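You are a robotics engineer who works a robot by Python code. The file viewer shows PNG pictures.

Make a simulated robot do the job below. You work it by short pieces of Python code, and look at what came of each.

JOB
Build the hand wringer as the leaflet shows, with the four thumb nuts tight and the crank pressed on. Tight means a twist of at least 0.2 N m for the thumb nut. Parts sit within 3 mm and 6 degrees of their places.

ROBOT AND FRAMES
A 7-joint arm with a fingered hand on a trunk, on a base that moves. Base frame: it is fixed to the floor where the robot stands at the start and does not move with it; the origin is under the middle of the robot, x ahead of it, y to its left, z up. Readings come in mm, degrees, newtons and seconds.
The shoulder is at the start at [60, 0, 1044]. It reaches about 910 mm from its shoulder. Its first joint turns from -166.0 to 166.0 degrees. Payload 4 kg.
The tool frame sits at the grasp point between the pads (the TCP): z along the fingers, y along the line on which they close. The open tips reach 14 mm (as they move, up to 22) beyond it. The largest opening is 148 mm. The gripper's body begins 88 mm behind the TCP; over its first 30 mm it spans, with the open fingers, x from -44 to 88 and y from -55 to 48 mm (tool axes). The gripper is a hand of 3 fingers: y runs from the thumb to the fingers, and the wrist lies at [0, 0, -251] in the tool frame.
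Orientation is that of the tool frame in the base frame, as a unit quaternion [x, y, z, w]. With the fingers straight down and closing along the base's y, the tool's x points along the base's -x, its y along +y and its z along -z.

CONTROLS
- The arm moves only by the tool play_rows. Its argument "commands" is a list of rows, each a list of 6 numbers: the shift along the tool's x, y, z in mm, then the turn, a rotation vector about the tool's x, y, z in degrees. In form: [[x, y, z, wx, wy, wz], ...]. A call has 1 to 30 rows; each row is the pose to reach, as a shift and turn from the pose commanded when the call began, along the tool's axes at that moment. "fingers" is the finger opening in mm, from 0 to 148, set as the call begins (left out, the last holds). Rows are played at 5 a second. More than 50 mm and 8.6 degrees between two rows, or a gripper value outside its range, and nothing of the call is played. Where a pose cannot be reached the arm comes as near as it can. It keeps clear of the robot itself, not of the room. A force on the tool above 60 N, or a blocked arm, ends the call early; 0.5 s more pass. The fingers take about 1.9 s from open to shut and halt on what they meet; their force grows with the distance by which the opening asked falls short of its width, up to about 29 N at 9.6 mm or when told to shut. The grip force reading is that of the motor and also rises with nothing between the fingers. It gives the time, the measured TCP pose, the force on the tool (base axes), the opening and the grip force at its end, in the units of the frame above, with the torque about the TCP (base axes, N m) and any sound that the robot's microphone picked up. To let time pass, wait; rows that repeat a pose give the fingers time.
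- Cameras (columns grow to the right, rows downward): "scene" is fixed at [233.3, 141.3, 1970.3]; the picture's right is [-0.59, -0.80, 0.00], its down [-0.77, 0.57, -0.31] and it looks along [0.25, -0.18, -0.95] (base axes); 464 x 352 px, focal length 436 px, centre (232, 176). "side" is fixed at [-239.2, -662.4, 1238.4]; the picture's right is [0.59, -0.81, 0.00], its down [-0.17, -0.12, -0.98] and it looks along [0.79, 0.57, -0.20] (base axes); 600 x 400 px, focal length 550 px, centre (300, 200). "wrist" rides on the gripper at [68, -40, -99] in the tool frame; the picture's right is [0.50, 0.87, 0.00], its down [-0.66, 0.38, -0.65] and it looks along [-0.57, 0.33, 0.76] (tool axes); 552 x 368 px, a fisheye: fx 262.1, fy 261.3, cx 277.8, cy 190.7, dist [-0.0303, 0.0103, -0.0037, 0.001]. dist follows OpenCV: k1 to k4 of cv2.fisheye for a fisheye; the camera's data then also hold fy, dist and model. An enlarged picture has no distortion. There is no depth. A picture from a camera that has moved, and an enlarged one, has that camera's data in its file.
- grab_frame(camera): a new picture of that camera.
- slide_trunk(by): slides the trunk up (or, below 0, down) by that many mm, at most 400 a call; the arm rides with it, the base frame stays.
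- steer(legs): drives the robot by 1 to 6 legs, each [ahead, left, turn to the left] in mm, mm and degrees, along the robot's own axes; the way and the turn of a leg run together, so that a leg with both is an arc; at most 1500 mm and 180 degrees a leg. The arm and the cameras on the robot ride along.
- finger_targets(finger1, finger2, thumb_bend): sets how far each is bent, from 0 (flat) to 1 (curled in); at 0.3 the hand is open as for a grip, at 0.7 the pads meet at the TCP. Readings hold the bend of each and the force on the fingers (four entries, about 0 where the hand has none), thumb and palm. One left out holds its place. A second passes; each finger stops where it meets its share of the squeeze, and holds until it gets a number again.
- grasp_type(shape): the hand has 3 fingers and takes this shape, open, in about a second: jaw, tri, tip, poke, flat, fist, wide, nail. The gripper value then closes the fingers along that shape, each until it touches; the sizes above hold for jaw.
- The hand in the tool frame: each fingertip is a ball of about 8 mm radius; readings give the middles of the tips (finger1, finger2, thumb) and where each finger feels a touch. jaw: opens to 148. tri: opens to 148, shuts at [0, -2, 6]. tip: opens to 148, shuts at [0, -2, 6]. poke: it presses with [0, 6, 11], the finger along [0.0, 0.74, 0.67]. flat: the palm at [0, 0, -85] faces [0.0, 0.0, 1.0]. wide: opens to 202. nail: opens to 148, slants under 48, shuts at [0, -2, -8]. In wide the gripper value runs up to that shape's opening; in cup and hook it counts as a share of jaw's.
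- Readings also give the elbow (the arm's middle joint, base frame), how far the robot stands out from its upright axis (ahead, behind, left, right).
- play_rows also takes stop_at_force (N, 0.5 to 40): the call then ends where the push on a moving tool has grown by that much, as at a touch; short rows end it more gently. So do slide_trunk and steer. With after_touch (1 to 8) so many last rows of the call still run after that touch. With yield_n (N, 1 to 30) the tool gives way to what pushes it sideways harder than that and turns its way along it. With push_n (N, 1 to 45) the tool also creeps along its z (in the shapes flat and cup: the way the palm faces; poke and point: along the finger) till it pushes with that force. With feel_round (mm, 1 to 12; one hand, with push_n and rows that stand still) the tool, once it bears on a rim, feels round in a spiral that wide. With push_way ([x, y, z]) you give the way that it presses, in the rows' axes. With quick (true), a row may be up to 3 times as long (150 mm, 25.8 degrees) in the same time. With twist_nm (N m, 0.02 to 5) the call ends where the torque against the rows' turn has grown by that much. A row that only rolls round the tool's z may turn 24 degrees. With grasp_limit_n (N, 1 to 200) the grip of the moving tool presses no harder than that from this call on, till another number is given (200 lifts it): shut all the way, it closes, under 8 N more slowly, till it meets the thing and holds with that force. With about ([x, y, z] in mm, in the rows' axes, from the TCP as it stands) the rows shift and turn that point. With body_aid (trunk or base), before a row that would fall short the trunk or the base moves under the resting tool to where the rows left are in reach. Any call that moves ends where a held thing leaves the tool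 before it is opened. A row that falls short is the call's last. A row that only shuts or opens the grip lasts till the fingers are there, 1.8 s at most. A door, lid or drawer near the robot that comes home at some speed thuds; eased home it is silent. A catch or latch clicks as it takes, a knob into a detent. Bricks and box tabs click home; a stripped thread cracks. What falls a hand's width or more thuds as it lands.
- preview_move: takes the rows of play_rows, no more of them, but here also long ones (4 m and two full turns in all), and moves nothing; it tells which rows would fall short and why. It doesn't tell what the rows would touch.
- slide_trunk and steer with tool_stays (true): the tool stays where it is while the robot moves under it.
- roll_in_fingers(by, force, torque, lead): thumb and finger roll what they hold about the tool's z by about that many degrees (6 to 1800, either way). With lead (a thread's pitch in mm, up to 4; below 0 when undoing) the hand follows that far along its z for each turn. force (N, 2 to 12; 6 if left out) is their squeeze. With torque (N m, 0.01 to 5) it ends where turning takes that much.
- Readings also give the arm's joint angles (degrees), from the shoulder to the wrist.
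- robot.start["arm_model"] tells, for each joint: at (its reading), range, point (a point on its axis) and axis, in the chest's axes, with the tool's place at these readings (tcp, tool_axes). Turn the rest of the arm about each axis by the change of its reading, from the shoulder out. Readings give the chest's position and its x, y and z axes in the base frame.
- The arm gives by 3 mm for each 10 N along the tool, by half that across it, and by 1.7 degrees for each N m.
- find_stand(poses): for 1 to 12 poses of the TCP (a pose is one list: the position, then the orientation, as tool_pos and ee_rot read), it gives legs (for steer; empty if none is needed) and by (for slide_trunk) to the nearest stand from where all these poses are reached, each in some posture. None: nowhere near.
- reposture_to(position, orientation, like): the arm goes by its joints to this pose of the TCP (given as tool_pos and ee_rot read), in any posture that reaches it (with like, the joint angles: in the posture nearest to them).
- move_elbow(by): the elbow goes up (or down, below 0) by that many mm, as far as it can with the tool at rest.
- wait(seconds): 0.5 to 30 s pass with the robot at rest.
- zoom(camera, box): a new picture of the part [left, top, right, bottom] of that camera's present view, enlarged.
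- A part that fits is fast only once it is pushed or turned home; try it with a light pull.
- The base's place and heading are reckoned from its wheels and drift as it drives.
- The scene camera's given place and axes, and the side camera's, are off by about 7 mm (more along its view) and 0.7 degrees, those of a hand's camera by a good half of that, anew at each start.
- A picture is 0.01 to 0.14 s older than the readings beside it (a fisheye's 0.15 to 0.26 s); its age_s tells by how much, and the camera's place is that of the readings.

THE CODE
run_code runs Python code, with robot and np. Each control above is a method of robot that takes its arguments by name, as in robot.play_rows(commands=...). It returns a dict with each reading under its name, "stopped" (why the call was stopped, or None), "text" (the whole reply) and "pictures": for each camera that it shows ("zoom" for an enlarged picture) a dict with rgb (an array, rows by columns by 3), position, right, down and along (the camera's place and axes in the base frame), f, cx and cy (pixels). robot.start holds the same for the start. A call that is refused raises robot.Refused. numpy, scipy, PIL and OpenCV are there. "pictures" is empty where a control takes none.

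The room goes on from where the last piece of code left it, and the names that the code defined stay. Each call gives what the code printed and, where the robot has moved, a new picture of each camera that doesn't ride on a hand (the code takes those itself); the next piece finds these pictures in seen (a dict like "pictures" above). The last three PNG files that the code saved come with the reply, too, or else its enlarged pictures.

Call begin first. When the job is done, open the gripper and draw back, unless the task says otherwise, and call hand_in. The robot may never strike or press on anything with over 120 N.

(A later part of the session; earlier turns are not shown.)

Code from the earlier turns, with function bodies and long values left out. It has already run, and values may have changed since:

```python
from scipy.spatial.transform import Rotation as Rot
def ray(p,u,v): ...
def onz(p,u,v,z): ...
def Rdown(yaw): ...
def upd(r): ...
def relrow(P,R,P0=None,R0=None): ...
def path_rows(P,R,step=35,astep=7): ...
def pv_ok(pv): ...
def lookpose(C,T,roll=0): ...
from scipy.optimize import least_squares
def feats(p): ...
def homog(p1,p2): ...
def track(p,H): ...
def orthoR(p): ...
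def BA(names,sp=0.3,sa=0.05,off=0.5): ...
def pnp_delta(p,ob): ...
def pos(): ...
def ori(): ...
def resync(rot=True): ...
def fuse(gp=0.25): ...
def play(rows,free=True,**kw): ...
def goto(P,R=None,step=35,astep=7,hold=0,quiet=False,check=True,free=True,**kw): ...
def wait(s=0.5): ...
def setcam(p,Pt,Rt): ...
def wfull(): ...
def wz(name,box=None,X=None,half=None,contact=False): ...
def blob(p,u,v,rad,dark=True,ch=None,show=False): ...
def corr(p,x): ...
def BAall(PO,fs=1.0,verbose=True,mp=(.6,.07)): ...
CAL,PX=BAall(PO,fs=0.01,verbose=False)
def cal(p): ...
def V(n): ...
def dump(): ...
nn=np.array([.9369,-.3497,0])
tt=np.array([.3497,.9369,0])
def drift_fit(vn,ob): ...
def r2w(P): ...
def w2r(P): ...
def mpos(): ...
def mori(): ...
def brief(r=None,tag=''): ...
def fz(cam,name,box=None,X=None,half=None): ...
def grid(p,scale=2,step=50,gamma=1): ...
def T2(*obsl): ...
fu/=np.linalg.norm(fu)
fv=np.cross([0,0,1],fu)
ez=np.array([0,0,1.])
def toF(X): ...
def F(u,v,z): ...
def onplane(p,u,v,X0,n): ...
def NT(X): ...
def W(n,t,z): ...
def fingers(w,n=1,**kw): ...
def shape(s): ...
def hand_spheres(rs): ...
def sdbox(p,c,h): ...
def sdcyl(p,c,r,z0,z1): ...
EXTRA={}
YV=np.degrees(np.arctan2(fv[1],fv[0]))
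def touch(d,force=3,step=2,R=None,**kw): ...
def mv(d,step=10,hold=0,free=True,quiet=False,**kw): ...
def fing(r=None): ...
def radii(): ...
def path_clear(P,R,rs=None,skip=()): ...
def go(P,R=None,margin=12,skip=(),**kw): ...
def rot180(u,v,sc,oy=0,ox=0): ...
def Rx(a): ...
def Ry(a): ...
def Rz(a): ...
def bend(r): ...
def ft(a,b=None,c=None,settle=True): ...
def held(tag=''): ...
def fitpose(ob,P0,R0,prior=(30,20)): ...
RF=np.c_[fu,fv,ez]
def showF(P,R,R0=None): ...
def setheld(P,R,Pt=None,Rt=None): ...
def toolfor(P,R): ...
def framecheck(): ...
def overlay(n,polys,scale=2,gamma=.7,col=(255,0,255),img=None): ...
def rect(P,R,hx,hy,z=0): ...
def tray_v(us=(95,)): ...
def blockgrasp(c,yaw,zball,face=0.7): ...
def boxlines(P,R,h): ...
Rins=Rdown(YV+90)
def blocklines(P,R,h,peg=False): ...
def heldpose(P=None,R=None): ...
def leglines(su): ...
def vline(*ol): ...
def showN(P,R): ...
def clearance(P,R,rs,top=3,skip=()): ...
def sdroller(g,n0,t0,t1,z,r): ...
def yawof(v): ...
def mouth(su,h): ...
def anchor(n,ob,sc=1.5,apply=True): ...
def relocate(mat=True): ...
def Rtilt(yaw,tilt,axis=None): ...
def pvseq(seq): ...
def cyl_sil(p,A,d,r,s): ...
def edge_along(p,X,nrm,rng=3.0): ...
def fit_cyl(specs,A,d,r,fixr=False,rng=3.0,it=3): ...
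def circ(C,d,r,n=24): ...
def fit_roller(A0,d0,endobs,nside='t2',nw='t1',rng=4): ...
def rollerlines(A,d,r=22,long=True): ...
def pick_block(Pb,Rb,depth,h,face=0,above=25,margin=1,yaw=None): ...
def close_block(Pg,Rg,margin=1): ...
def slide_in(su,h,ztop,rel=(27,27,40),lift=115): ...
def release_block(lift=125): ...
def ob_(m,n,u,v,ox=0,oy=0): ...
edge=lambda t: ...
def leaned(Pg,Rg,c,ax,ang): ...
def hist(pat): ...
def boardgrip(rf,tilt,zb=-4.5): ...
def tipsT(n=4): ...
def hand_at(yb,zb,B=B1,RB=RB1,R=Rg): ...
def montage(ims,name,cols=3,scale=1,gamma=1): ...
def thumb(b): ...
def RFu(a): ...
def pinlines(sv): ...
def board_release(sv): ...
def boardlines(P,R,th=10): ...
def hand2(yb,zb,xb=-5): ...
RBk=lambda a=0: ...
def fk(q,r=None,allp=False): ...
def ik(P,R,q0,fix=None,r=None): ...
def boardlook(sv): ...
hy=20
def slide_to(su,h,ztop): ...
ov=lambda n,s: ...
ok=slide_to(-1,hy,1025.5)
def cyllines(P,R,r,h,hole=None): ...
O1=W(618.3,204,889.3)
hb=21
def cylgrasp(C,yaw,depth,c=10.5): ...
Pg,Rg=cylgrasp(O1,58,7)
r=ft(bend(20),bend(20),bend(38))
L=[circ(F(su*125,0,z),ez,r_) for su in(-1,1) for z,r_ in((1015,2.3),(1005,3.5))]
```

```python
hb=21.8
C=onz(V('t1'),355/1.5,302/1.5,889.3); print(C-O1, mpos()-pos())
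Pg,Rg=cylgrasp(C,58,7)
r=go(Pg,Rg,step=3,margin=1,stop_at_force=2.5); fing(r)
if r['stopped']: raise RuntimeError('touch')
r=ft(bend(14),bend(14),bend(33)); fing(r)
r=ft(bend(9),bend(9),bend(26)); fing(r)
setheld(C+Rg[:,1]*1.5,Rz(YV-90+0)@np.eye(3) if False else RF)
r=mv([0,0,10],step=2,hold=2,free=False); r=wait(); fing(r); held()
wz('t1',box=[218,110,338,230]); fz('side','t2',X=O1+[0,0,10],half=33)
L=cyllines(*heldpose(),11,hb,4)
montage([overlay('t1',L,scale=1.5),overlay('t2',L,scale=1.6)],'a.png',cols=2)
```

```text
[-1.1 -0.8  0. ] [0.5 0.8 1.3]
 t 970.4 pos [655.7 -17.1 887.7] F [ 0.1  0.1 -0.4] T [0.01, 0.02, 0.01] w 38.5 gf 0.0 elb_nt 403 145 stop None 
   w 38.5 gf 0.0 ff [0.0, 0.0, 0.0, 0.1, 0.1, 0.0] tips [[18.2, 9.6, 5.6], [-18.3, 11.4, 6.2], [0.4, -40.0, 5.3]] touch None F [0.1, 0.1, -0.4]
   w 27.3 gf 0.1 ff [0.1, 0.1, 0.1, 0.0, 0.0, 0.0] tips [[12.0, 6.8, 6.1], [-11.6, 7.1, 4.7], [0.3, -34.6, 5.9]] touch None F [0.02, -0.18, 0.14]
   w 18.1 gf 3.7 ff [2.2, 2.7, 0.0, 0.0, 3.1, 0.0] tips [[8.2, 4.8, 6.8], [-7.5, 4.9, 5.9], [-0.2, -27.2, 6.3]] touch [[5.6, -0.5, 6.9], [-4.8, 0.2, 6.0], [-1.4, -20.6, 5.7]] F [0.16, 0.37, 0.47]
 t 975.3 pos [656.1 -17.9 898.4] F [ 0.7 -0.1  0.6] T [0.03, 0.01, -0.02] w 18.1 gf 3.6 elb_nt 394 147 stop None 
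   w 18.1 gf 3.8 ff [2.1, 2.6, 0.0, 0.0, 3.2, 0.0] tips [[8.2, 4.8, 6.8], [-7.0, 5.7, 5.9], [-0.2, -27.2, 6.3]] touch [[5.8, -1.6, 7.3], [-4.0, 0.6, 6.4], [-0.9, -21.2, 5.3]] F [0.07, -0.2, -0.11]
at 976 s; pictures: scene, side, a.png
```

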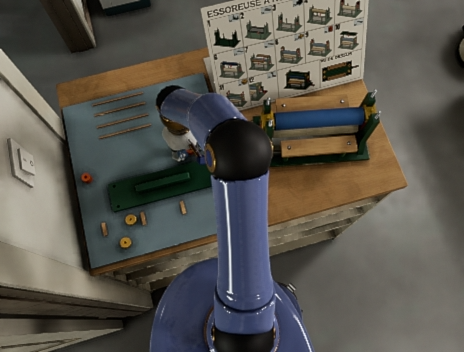

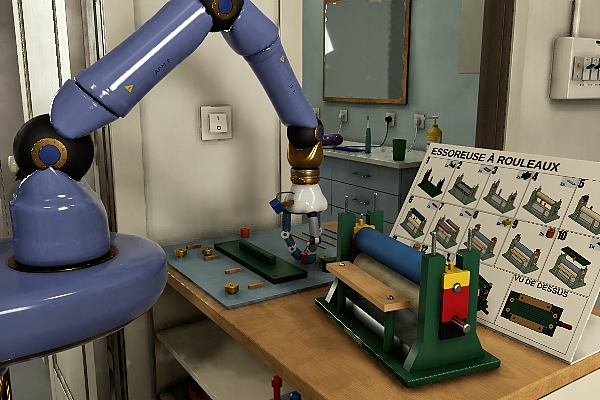

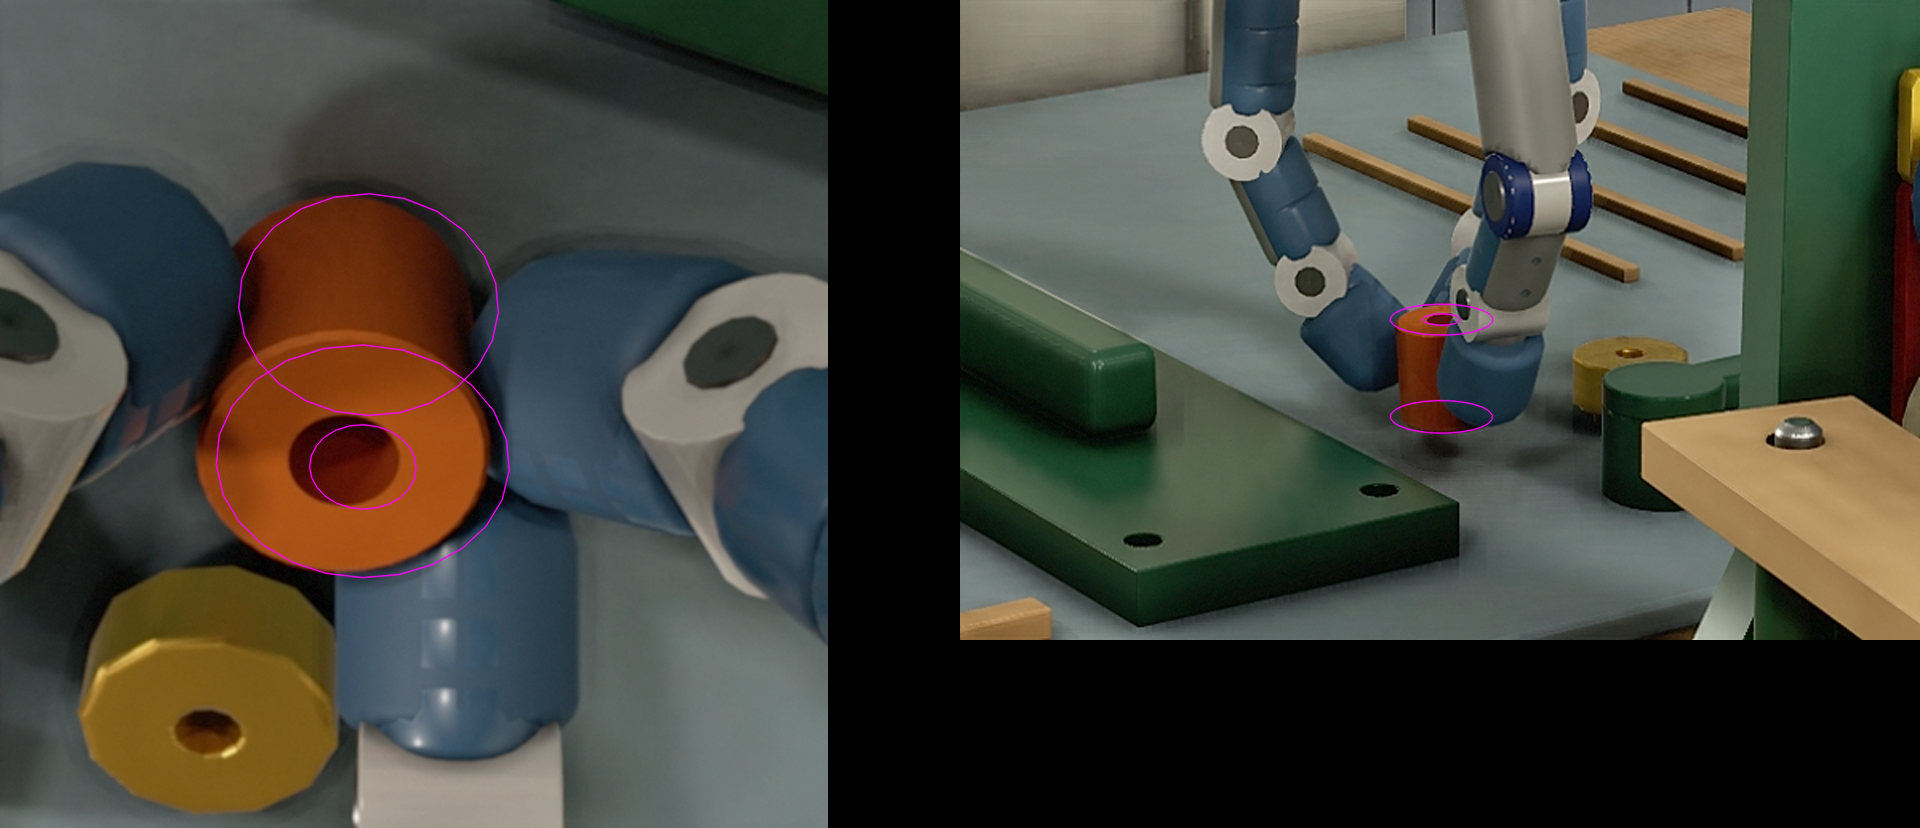

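```python
setheld(heldpose()[0]-ori()[:,1]*1.3,RF)
go(pos()+[0,0,100],step=20,margin=0); go(W(560,100,1110),Rins); held()
go(*toolfor(F(125,0,1100),RF),margin=8); held()
go(*toolfor(F(125,0,1052),RF),margin=3,step=6,stop_at_force=2.5); r=wait(); held(); fing(r)
def cyllook(su,z=1035):
    wz('t1',box=[208,100,348,240]); fz('side','t2',X=F(125*su,0,z),half=33)
    montage([grid(V('t1'),1.6,gamma=.7),grid(V('t2'),1.6,gamma=.7)],'a.png',cols=2)
cyllook(1)
```

```text
t 977.2 pos [656.  -16.4 998.2] F [-0.2 -0.7  0.3] T [0.04, -0.03, -0.01] w 18.1 gf 4.1 elb_nt 350 149 stop None 
 t 978.7 pos [ 558.3 -102.  1108.4] F [-0.6  0.2  0.2] T [0.02, 0.0, 0.02] w 18.1 gf 4.3 elb_nt 252 144 stop None 
 t 981.1 pos [ 435.9 -407.2 1099.2] F [ 1.5  0.6 -0.2] T [0.0, 0.01, -0.03] w 18.0 gf 4.6 elb_nt 309 -8 stop None 
 t 983.5 pos [ 435.8 -407.7 1050.8] F [-0.2  0.   0. ] T [0.0, 0.02, 0.01] w 18.0 gf 4.1 elb_nt 309 -16 stop None 
   w 18.0 gf 3.7 ff [2.1, 2.7, 0.0, 0.1, 3.4, 0.1] tips [[8.2, 4.8, 6.8], [-7.0, 5.7, 5.9], [0.4, -28.7, 6.1]] touch [[5.5, -0.9, 7.1], [-2.1, -0.4, 5.8], [-0.6, -21.8, 6.1]] F [0.24, 0.01, 0.03]
at 984 s; pictures: scene, side, a.png
```

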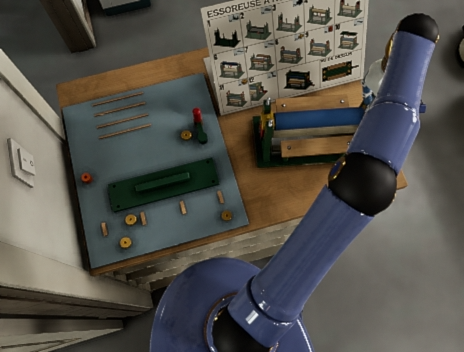

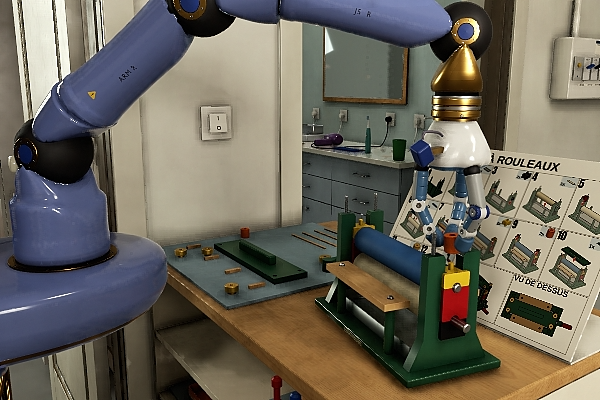

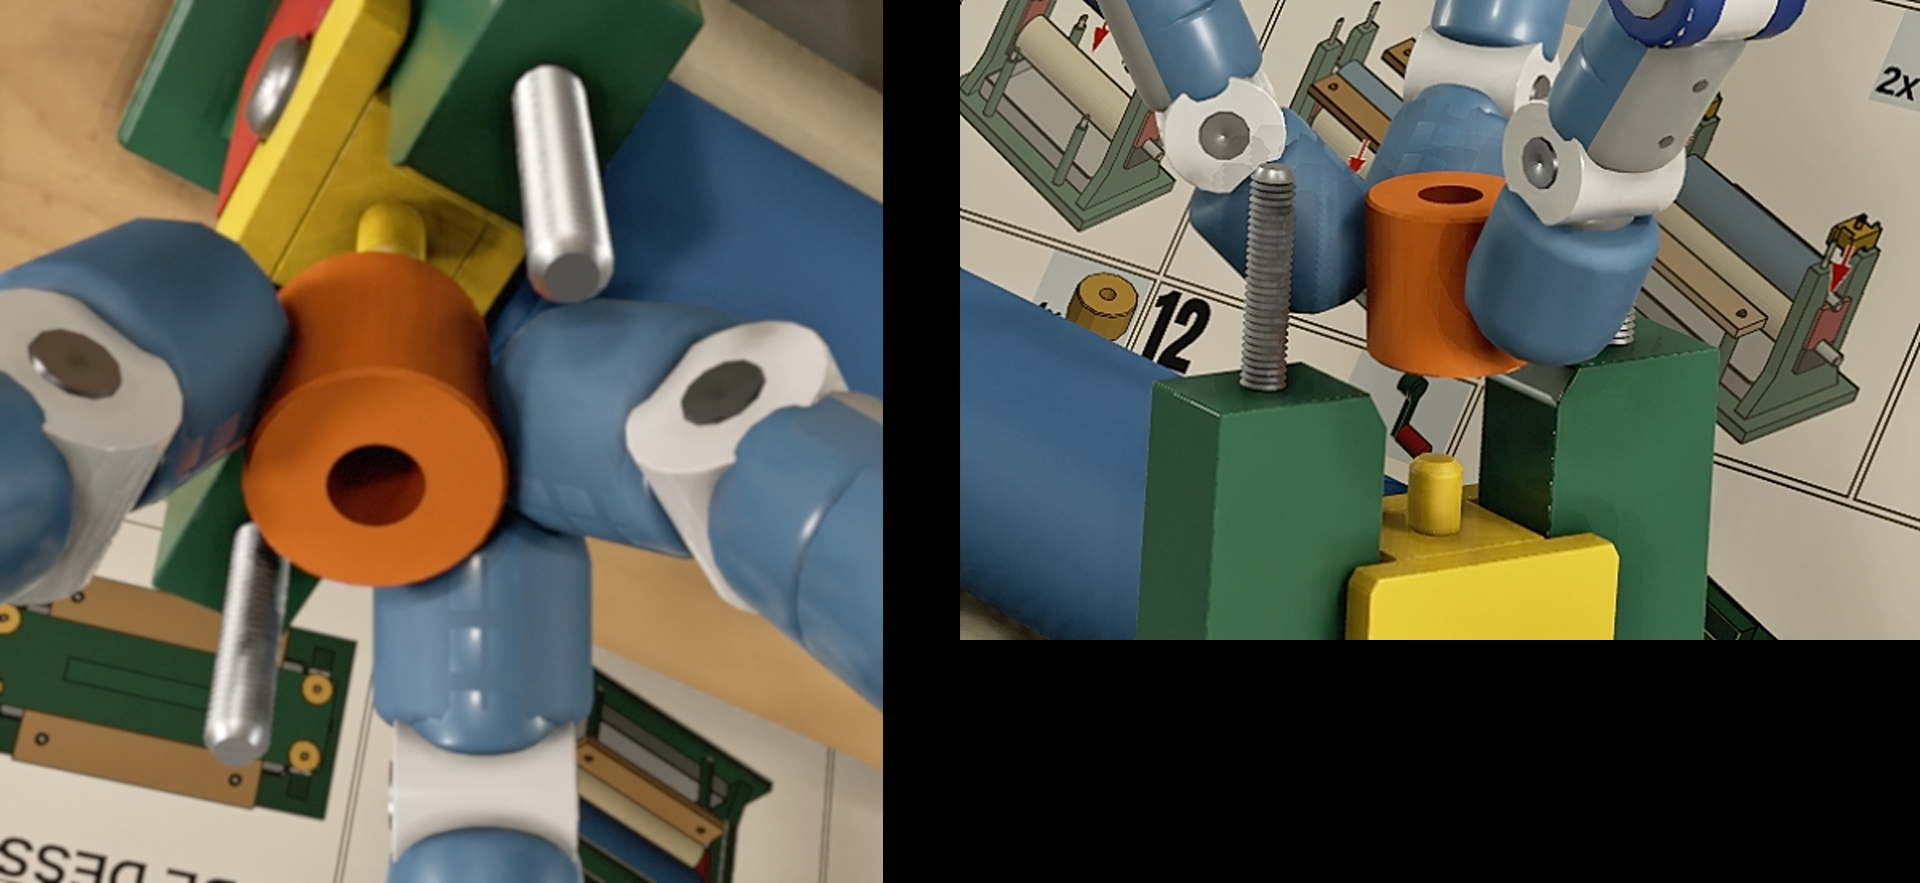

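```python
def fitcylpts(ob,P0,R0,prior=(20,10)):
    """ob: (kind, r, z, view, u, v, scale); kinds pt, rim, sil"""
    cams={o[3]:V(o[3]) for o in ob}
    def mk(x): return P0+x[:3],Rot.from_rotvec(np.radians(x[3]*R0[:,0]+x[4]*R0[:,1])).as_matrix()@R0
    def f(x):
        P,R=mk(x); a=R[:,2]; res=[]
        for kind,r_,z,n,u,v,sc in ob:
            o,d=ray(cams[n],u/sc,v/sc); C=P+a*z
            if kind=='pt': res+=list(np.cross(C-o,d)/.2)
            elif kind=='sil': w=np.cross(d,a); res.append((abs((o-C)@w)/np.linalg.norm(w)-r_)/.25)
            else:
                th=np.linspace(0,2*np.pi,720); X=C+r_*(np.outer(np.cos(th),R[:,0])+np.outer(np.sin(th),R[:,1])); dist=np.linalg.norm(np.cross(X-o,d),axis=1).min()
                Y=o+d*((C-o)@a)/(d@a); res.append(np.sign(np.linalg.norm(Y-C)-r_)*dist/.25)
        return np.r_[res,x[:3]/prior[0],x[3:]/prior[1]]
    s=least_squares(f,np.zeros(5),diff_step=None,x_scale=1,jac='3-point',method='trf'); print('  res',(s.fun[:-5]*.25).round(1)); return mk(s.x)
anchor('t1',[(F(125,-28,1058.3),572,272),(F(125,28,1058.3),237,752),(F(117,-40,1028.2),703,12)],sc=1.6)
ob=[('pt',0,0,'t1',376,486,1.6),('pt',0,0,'t2',1450-960,194,1.6)]+[('rim',11,-hb,'t1',u,v,1.6) for u,v in((380,252),(310,275),(455,280))]+[('sil',11,0,'t2',u-960,v,1.6) for u,v in((1366,220),(1368,345))]+[('rim',11,-hb,'t2',u-960,v,1.6) for u,v in((1400,369),(1450,376),(1510,370))]
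Pb,Rb=fitcylpts(ob,*heldpose()); showF(Pb,Rb); print(toF(Pb-Rb[:,2]*hb))
print('peg',toF(T2(('t2',1436-960,459,1.6),('sp',828,329,2))[0]), toF(onz(V('t2'),(1436-960)/1.6,459/1.6,1015)))
L=cyllines(Pb,Rb,11,hb,4)+[circ(F(125,.8,1005),ez,3.5)]
montage([overlay('t1',L,scale=1.5),overlay('t2',L,scale=1.6)],'a.png',cols=2)
```

```text
view shift (u,v,z) [ 0.2 -0.1 -0.6] res [0.1 0.6 0.7]
  res [ 0.2  0.3  0.2 -0.1  0.1 -0.2  0.2 -0.3  0.3 -0.3 -0.3 -0.2 -0.2 -0. ]
  in frame [ 125.9   -0.2 1052.3] turn about u,v,z [5.13, 0.67, 0.01]
[ 125.6    1.7 1030.6]
peg [ 124.9    0.5 1014.8] [ 125.1    0.9 1015. ]
at 984 s; pictures: a.png
```

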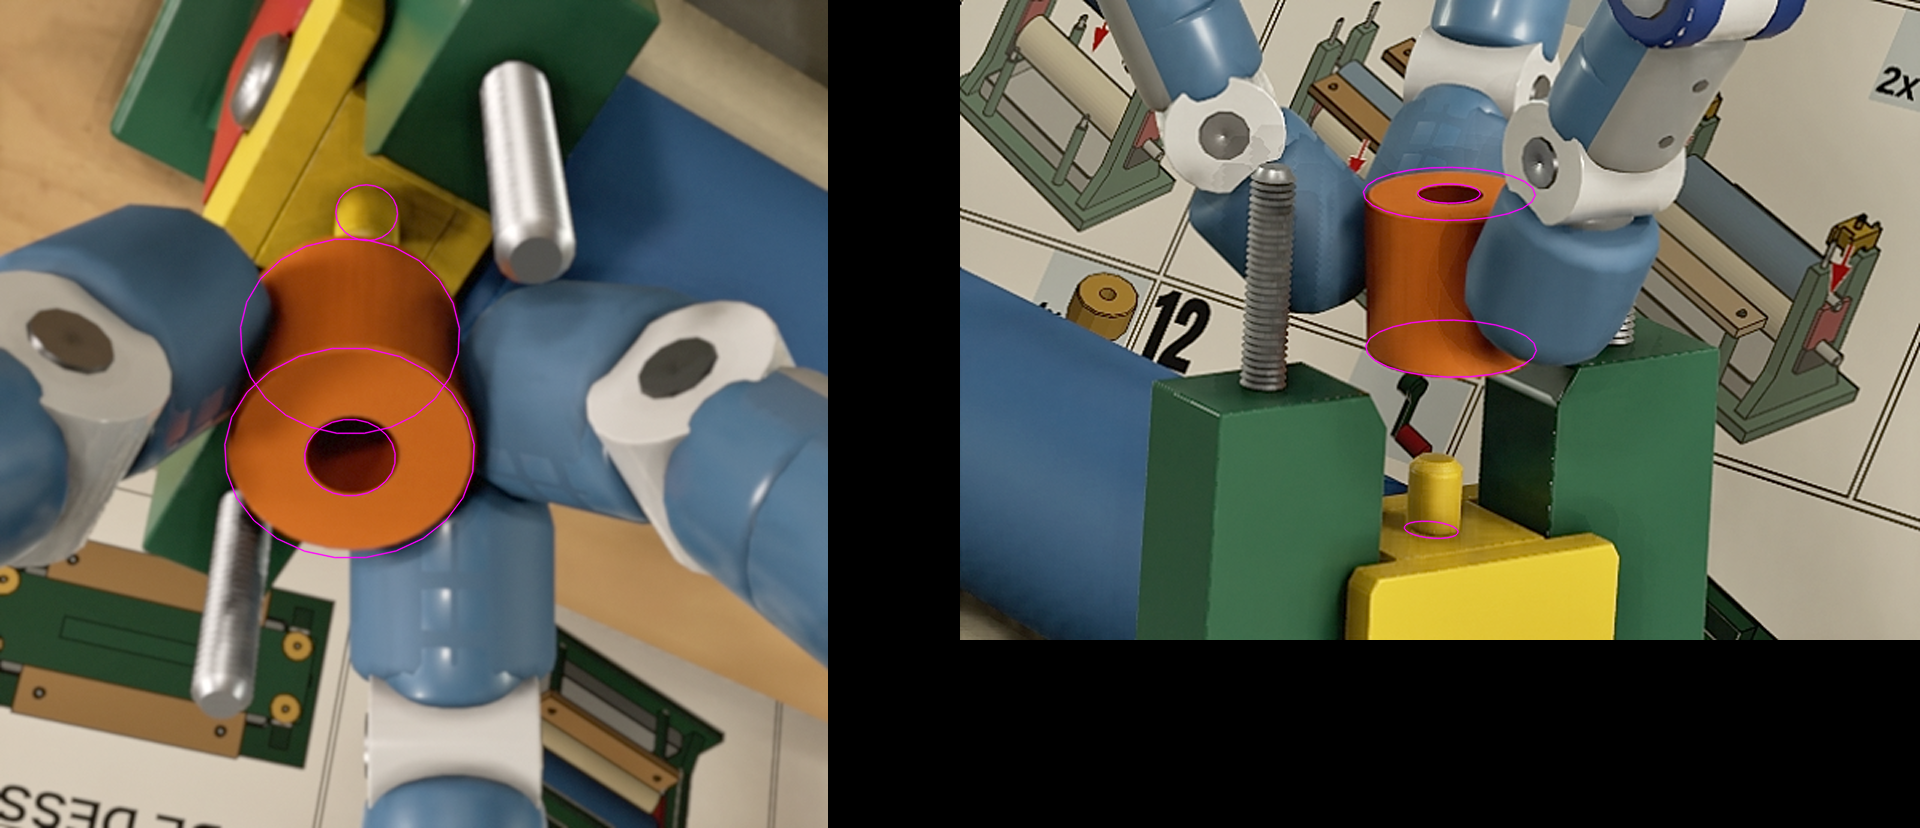

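```python
setheld(Pb,Rb)
PEG={1:F(125,0.9,1005),-1:F(-125,0.3,1005)}
print(clearance(*toolfor(PEG[1]+[0,0,hb],RF),radii(),4))
r=go(*toolfor(PEG[1]+[0,0,hb+12.5],RF),step=2,astep=1,margin=0,stop_at_force=2,free=False); r=wait(); fing(r)
def cyllook2(su):
    wz('t1',box=[208,100,348,240]); fz('side','t2',X=F(125*su,0,1025),half=33)
    L=cyllines(*heldpose(),10.8,hb,4)
    ov=lambda n,s:overlay(n,L,scale=s,img=overlay(n,leglines(su)+[circ(PEG[su],ez,3.5)],scale=s,gamma=.6,col=(0,255,255)))
    montage([ov('t1',1.5),ov('t2',1.6)],'a.png',cols=2)
cyllook2(1)
```

```text
[(1.4, 'leg+1+1', 12), (2.1, 'leg+1-1', 2), (4.6, 'blueF', 12), (5.6, 'yelF', 12)]
 t 986.0 pos [ 436.9 -407.6 1039.4] F [ 0.7 -0.1 -0.7] T [0.02, -0.01, -0.01] w 18.0 gf 3.8 elb_nt 329 -15 stop None 
   w 18.0 gf 3.7 ff [2.1, 2.7, 0.1, 0.0, 3.4, 0.1] tips [[8.2, 4.8, 6.8], [-7.0, 5.7, 5.9], [0.4, -28.7, 6.1]] touch [[4.7, -2.0, 7.0], [-3.5, -0.9, 5.3], [-1.1, -21.7, 5.9]] F [0.37, -0.03, -0.31]
at 986 s; pictures: scene, side, a.png
```

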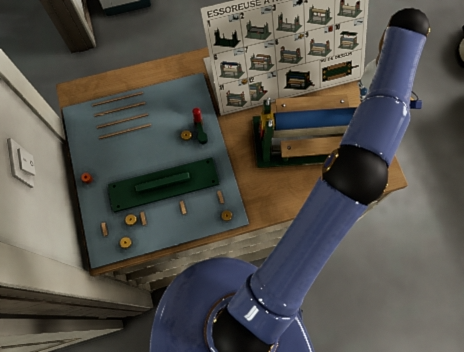

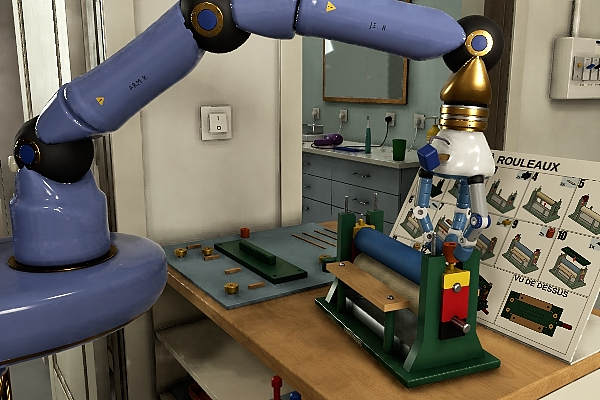

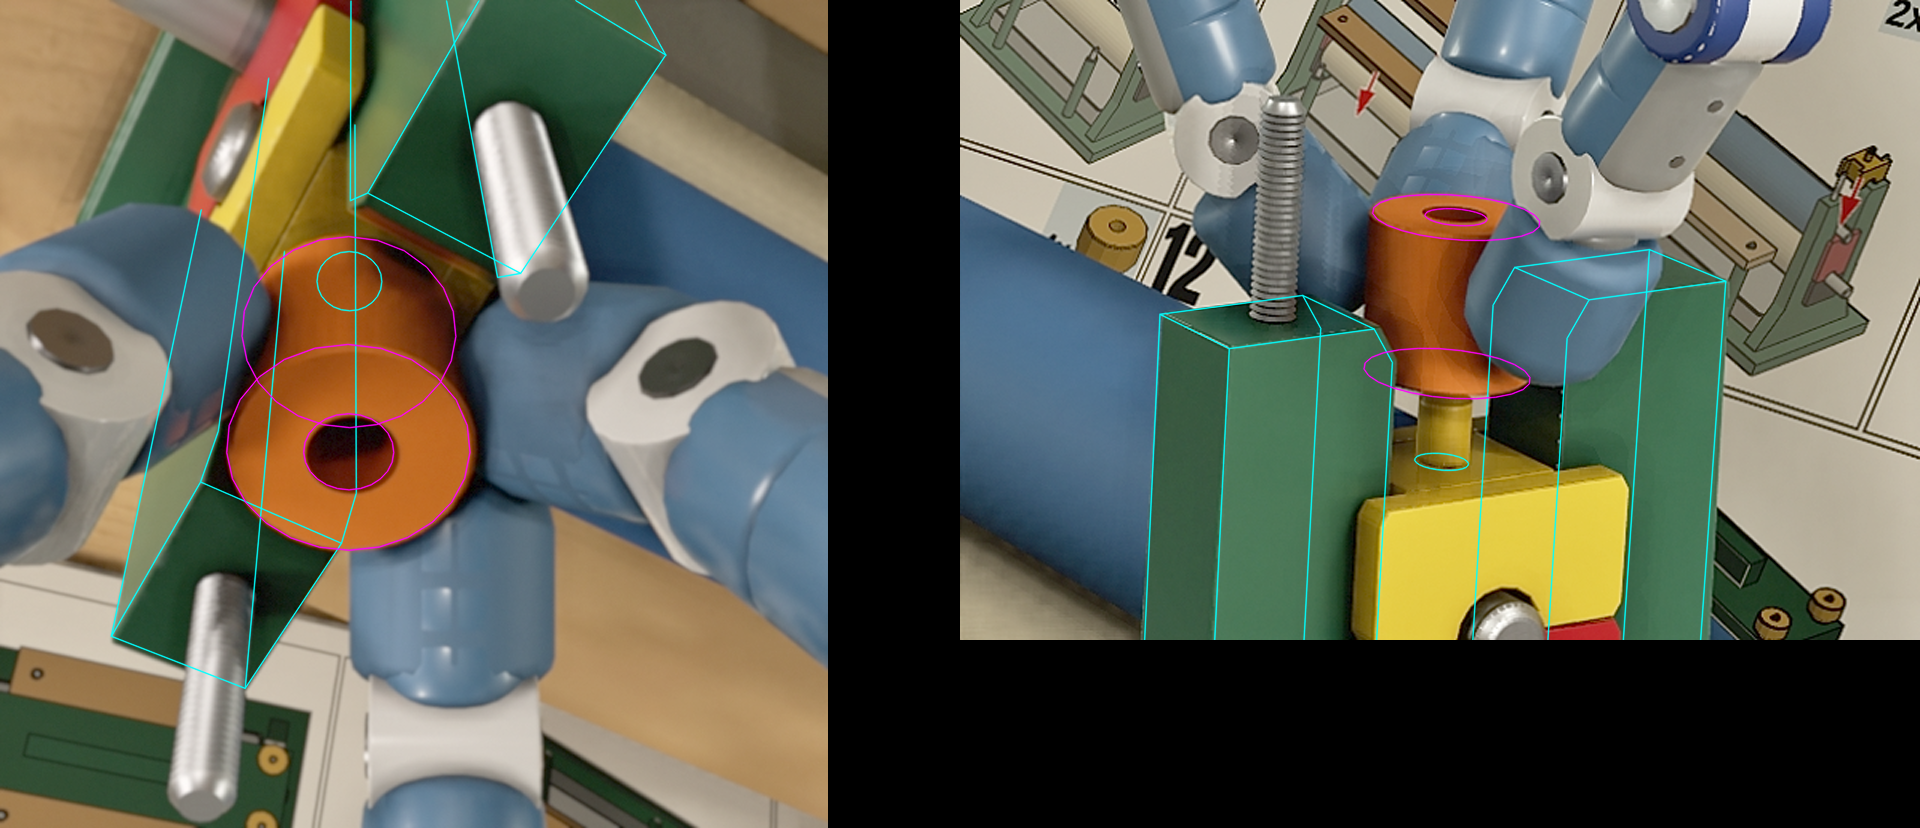

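```python
r=go(*toolfor(PEG[1]+0.2*fv+[0,0,hb+1],RF),step=.8,margin=0,stop_at_force=2,free=False); r=wait(); fing(r); print(toF(heldpose()[0]))
if not r['stopped'] and abs(r['mean force'][2])<1:
    r=touch([0,0,-3],force=2,step=.4); r=wait(); fing(r); print(toF(heldpose()[0]))
cyllook2(1)
```

```text
t 989.8 pos [ 436.8 -406.9 1027.5] F [-0.3 -1.2  0. ] T [-0.02, 0.0, -0.02] w 18.0 gf 4.3 elb_nt 330 -20 stop None 
   w 18.0 gf 4.8 ff [2.1, 2.6, 0.1, 0.1, 3.4, 0.0] tips [[8.2, 4.8, 6.8], [-7.0, 5.7, 5.9], [0.4, -28.7, 6.1]] touch [[5.0, -1.3, 7.5], [-2.9, -0.2, 6.1], [-1.7, -21.6, 6.1]] F [0.18, -0.06, -0.27]
[ 125.     1.1 1027.8]
 t 992.4 pos [ 436.  -407.9 1026.3] F [-0.1  0.7  1.3] T [-0.01, -0.01, -0.01] w 18.0 gf 4.4 elb_nt 333 -18 stop stopped in row 8: the force on the tool changed by as much as was asked; the commanded pose now lies on the row's line, as far along as the tool got {'stopped in row 8': "the force on the tool changed by as much as was asked; the commanded pose now lies on the row's line, as far along as the tool got"}
   w 18.0 gf 4.3 ff [2.1, 3.0, 0.0, 0.1, 3.6, 0.0] tips [[8.2, 4.8, 6.8], [-7.0, 5.7, 5.9], [0.4, -28.7, 6.1]] touch [[5.1, -1.1, 6.6], [-3.6, 0.2, 5.3], [-0.6, -21.9, 5.6]] F [-0.07, -0.07, 1.32]
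[ 126.     0.8 1027.9]
at 993 s; pictures: scene, side, a.png
```

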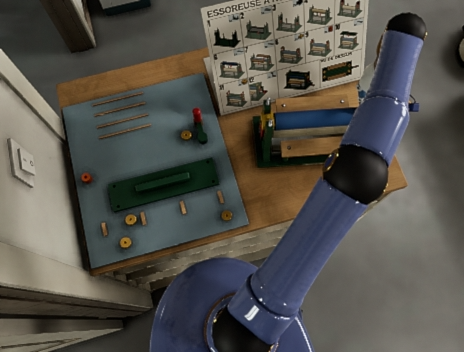

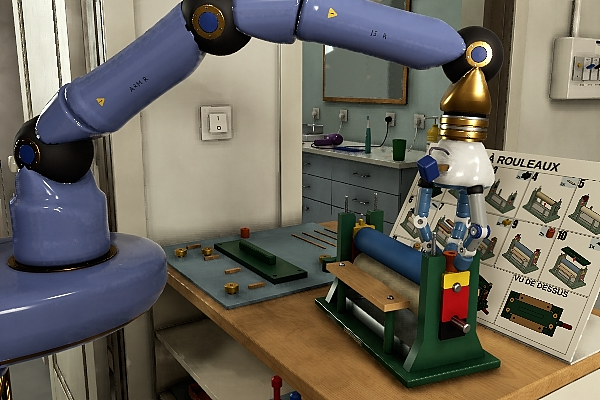

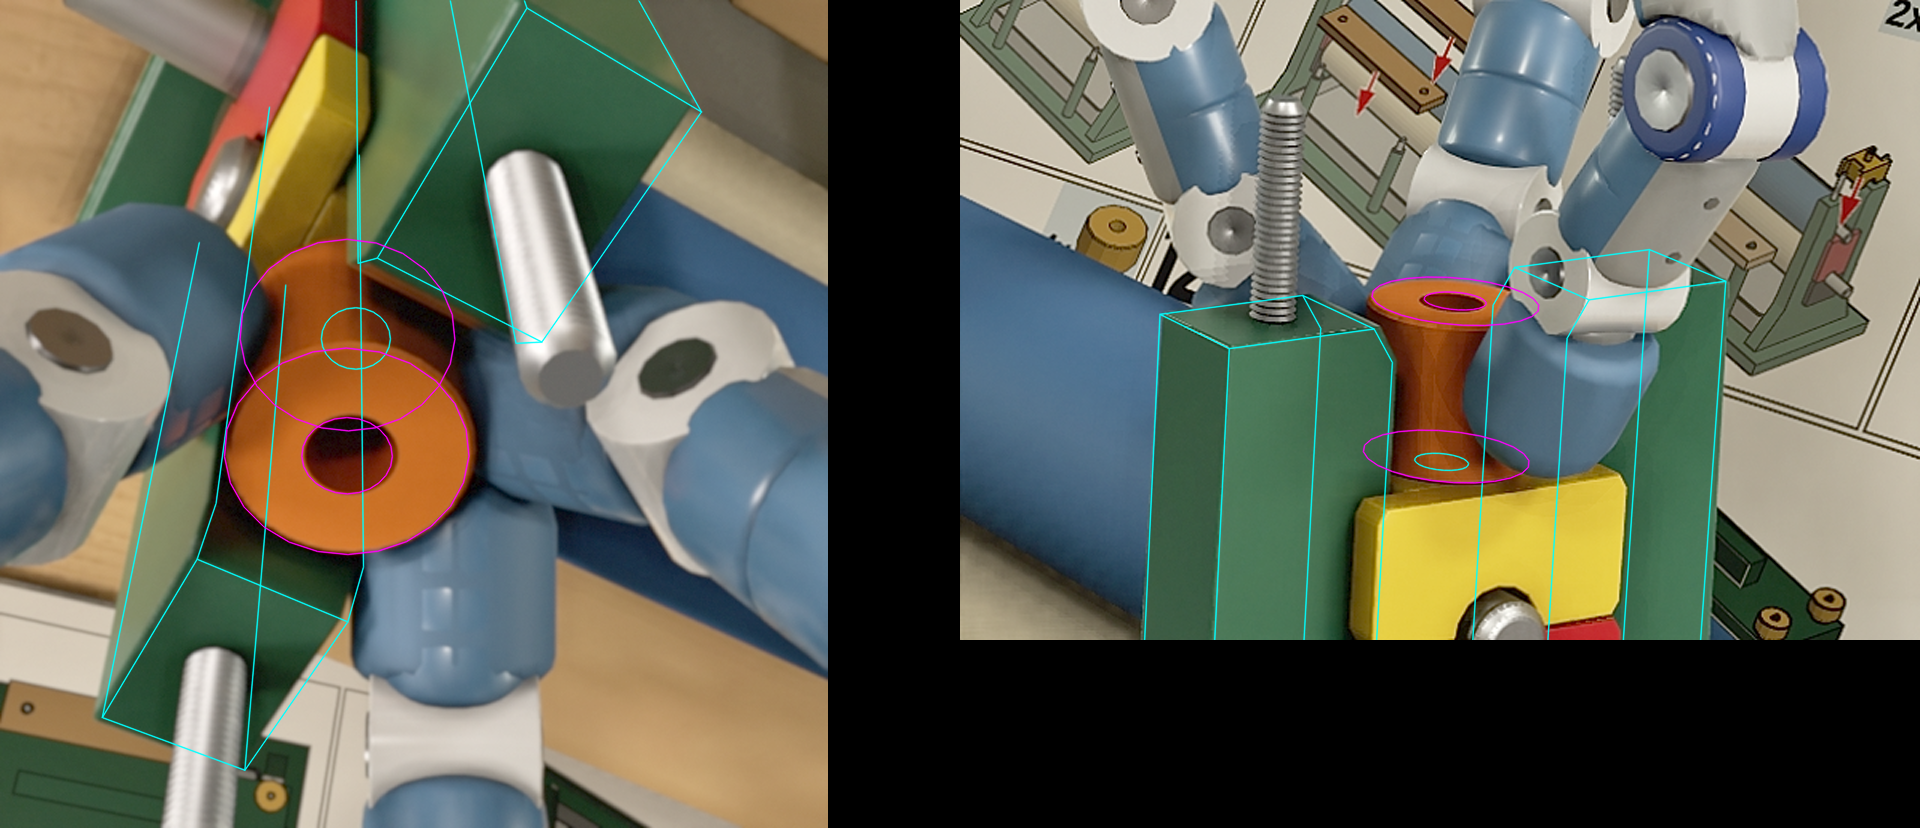

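```python
def release_cyl(lift=80):
    upd(robot.finger_targets(finger1=bend(20),finger2=bend(20),thumb_bend=bend(36))); r=wait(.7); fing(r)
    if max(r['finger forces'])>0.8: raise RuntimeError('still touching')
    r=go(pos()+[0,0,lift],step=6,margin=-1,stop_at_force=4); fing(r)
release_cyl()
fz('side','t2',X=F(125,0,1015),half=33); montage([overlay('t2',cyllines(PEG[1]+[0,0,hb],RF,10.8,hb,4),scale=1.5)],'a.png',cols=1)
O2=PX['or2'].copy(); EXTRA.pop('or2')
for yw_ in(160,150,140):
  for lean in(6,9,12):
    P,R=cylgrasp(O2,yw_,7); P,R=leaned(P,R,O2-[0,0,7],nn,lean)
    print(yw_,lean,(R[:,2]@np.c_[nn,tt,ez]).round(2),[clearance(P+[0,0,dz]-tt*dz*.15,R,[20,20,38],2) for dz in(0,30)])
```

```text
w 35.8 gf 0.1 ff [0.0, 0.0, 0.1, 0.1, 0.1, 0.0] tips [[17.5, 10.0, 6.9], [-17.9, 9.9, 6.3], [0.4, -38.0, 5.6]] touch None F [-0.09, -0.11, 0.4]
 t 998.4 pos [ 435.5 -408.  1103.4] F [-0.5 -0.2 -0.6] T [-0.02, 0.01, -0.02] w 36.8 gf 0.1 elb_nt 331 -11 stop None 
   w 36.8 gf 0.1 ff [0.0, 0.0, 0.0, 0.1, 0.1, 0.1] tips [[18.4, 11.1, 5.8], [-17.5, 10.8, 6.1], [0.4, -38.0, 5.6]] touch None F [-0.5, -0.2, -0.6]
160 6 [ 0.   0.1 -1. ] [[(4.5, 'mat', 2), (5.9, 'wall', 10)], [(10.4, 'wall', 10), (26.8, 'switch', 42)]]
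160 9 [ 0.   0.2 -1. ] [[(3.5, 'mat', 2), (8.7, 'wall', 10)], [(13.2, 'wall', 10), (33.5, 'mat', 2)]]
160 12 [ 0.   0.2 -1. ] [[(2.6, 'mat', 2), (11.0, 'bar', 1)], [(16.1, 'wall', 10), (32.6, 'mat', 2)]]
150 6 [ 0.   0.1 -1. ] [[(0.4, 'wall', 10), (4.9, 'mat', 2)], [(4.9, 'wall', 10), (25.0, 'switch', 42)]]
150 9 [ 0.   0.2 -1. ] [[(3.2, 'wall', 10), (4.1, 'mat', 2)], [(7.7, 'wall', 10), (34.1, 'mat', 2)]]
150 12 [ 0.   0.2 -1. ] [[(3.4, 'mat', 2), (6.1, 'wall', 10)], [(10.6, 'wall', 10), (33.4, 'mat', 2)]]
140 6 [ 0.   0.1 -1. ] [[(-3.7, 'wall', 10), (5.3, 'mat', 2)], [(0.8, 'wall', 10), (23.2, 'switch', 42)]]
140 9 [ 0.   0.2 -1. ] [[(-0.8, 'wall', 10), (4.8, 'mat', 2)], [(3.7, 'wall', 10), (34.8, 'mat', 2)]]
140 12 [ 0.   0.2 -1. ] [[(2.2, 'wall', 10), (4.3, 'mat', 2)], [(6.7, 'wall', 10), (34.3, 'mat', 2)]]
at 998 s; pictures: scene, side, a.png
```

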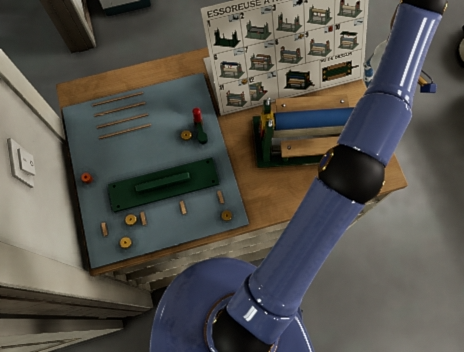

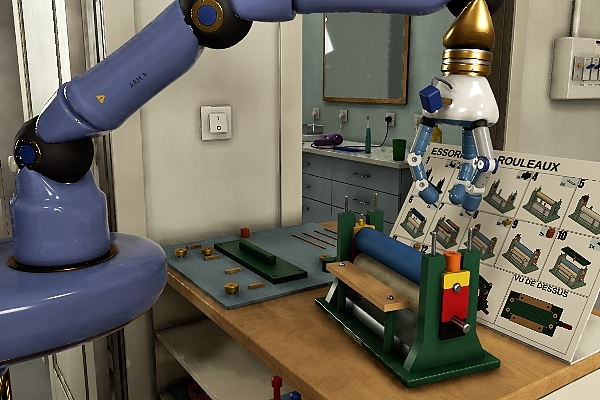

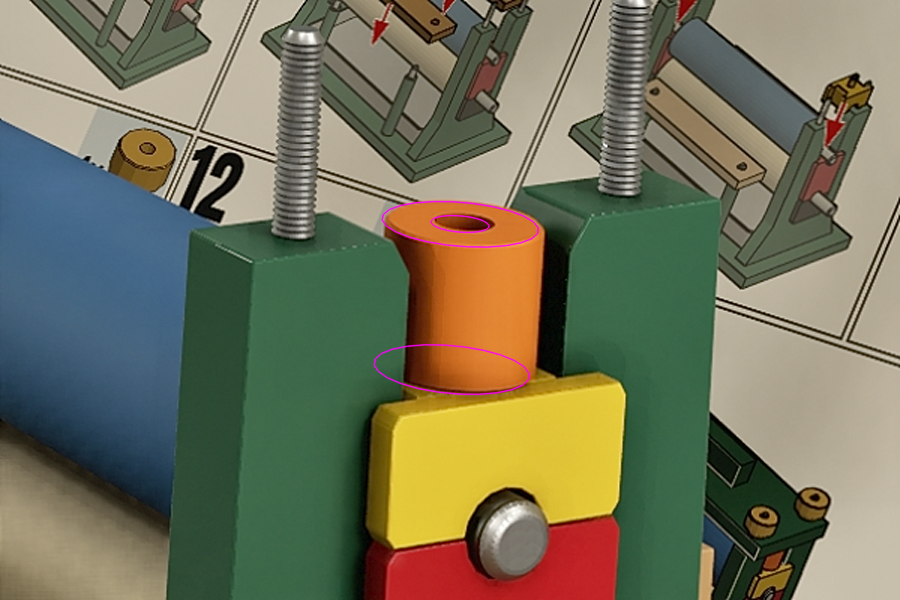

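```python
EXTRA['bufR']=lambda f,g: sdcyl(f,[125,0.9],11,1005,1027.5)
def g2(C): 
    P,R=cylgrasp(C,165,7); return leaned(P,R,C-[0,0,7],nn,9)
Pg,Rg=g2(O2); print(clearance(Pg,Rg,[20,20,38],4))
go(F(0,-20,1120),Rins); go(W(560,200,1100),Rdown(100)); go(W(600,360,1020),Rdown(160)); r=wait(); print(r['joint angles'])
go(Pg+[0,0,70]-tt*30,Rg,step=15); go(Pg+[0,0,28]-tt*4,Rg,step=6,margin=5,stop_at_force=2.5); r=wait(); print(r['joint angles'],mpos()-pos())
wz('t1',box=[198,90,358,250]); fz('side','t2',X=O2,half=33)
L=cyllines(O2,np.eye(3),10.8,hb,4)
montage([overlay('t1',L,scale=1.5),overlay('t2',L,scale=1.6)],'a.png',cols=2)
```

```text
[(3.3, 'mat', 2), (11.4, 'bar', 1), (11.9, 'wall', 10), (36.5, 'switch', 42)]
 t 999.6 pos [ 479.  -299.9 1120.7] F [-1.3  0.7  0.3] T [0.01, 0.06, 0.0] w 36.8 gf 0.1 elb_nt 282 60 stop None 
 t 1001.9 pos [ 597.2   -6.7 1099.3] F [ 0.5  0.7 -0.8] T [-0.02, 0.02, -0.01] w 36.8 gf 0.1 elb_nt 261 161 stop None 
 t 1004.1 pos [ 688.6  126.4 1017.8] F [ 0.8  0.4 -0.6] T [0.03, -0.01, 0.01] w 36.8 gf 0.1 elb_nt 373 173 stop None 
[15.3, 36.7, 49.1, 97.0, -31.0, 60.9, -136.6]
 t 1006.5 pos [730.  207.6 957.7] F [-1.6  0.6  0.9] T [-0.01, 0.02, 0.02] w 36.8 gf 0.1 elb_nt 421 198 stop None 
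 t 1008.9 pos [739.7 231.3 916.1] F [-0.7  0.4 -0.8] T [0.02, -0.04, 0.02] w 36.8 gf 0.1 elb_nt 439 219 stop None 
[2.1, 52.8, 44.9, 90.7, -36.9, 47.7, -132.2] [ 0.4 -0.6  0. ]
at 1009 s; pictures: scene, side, a.png
```

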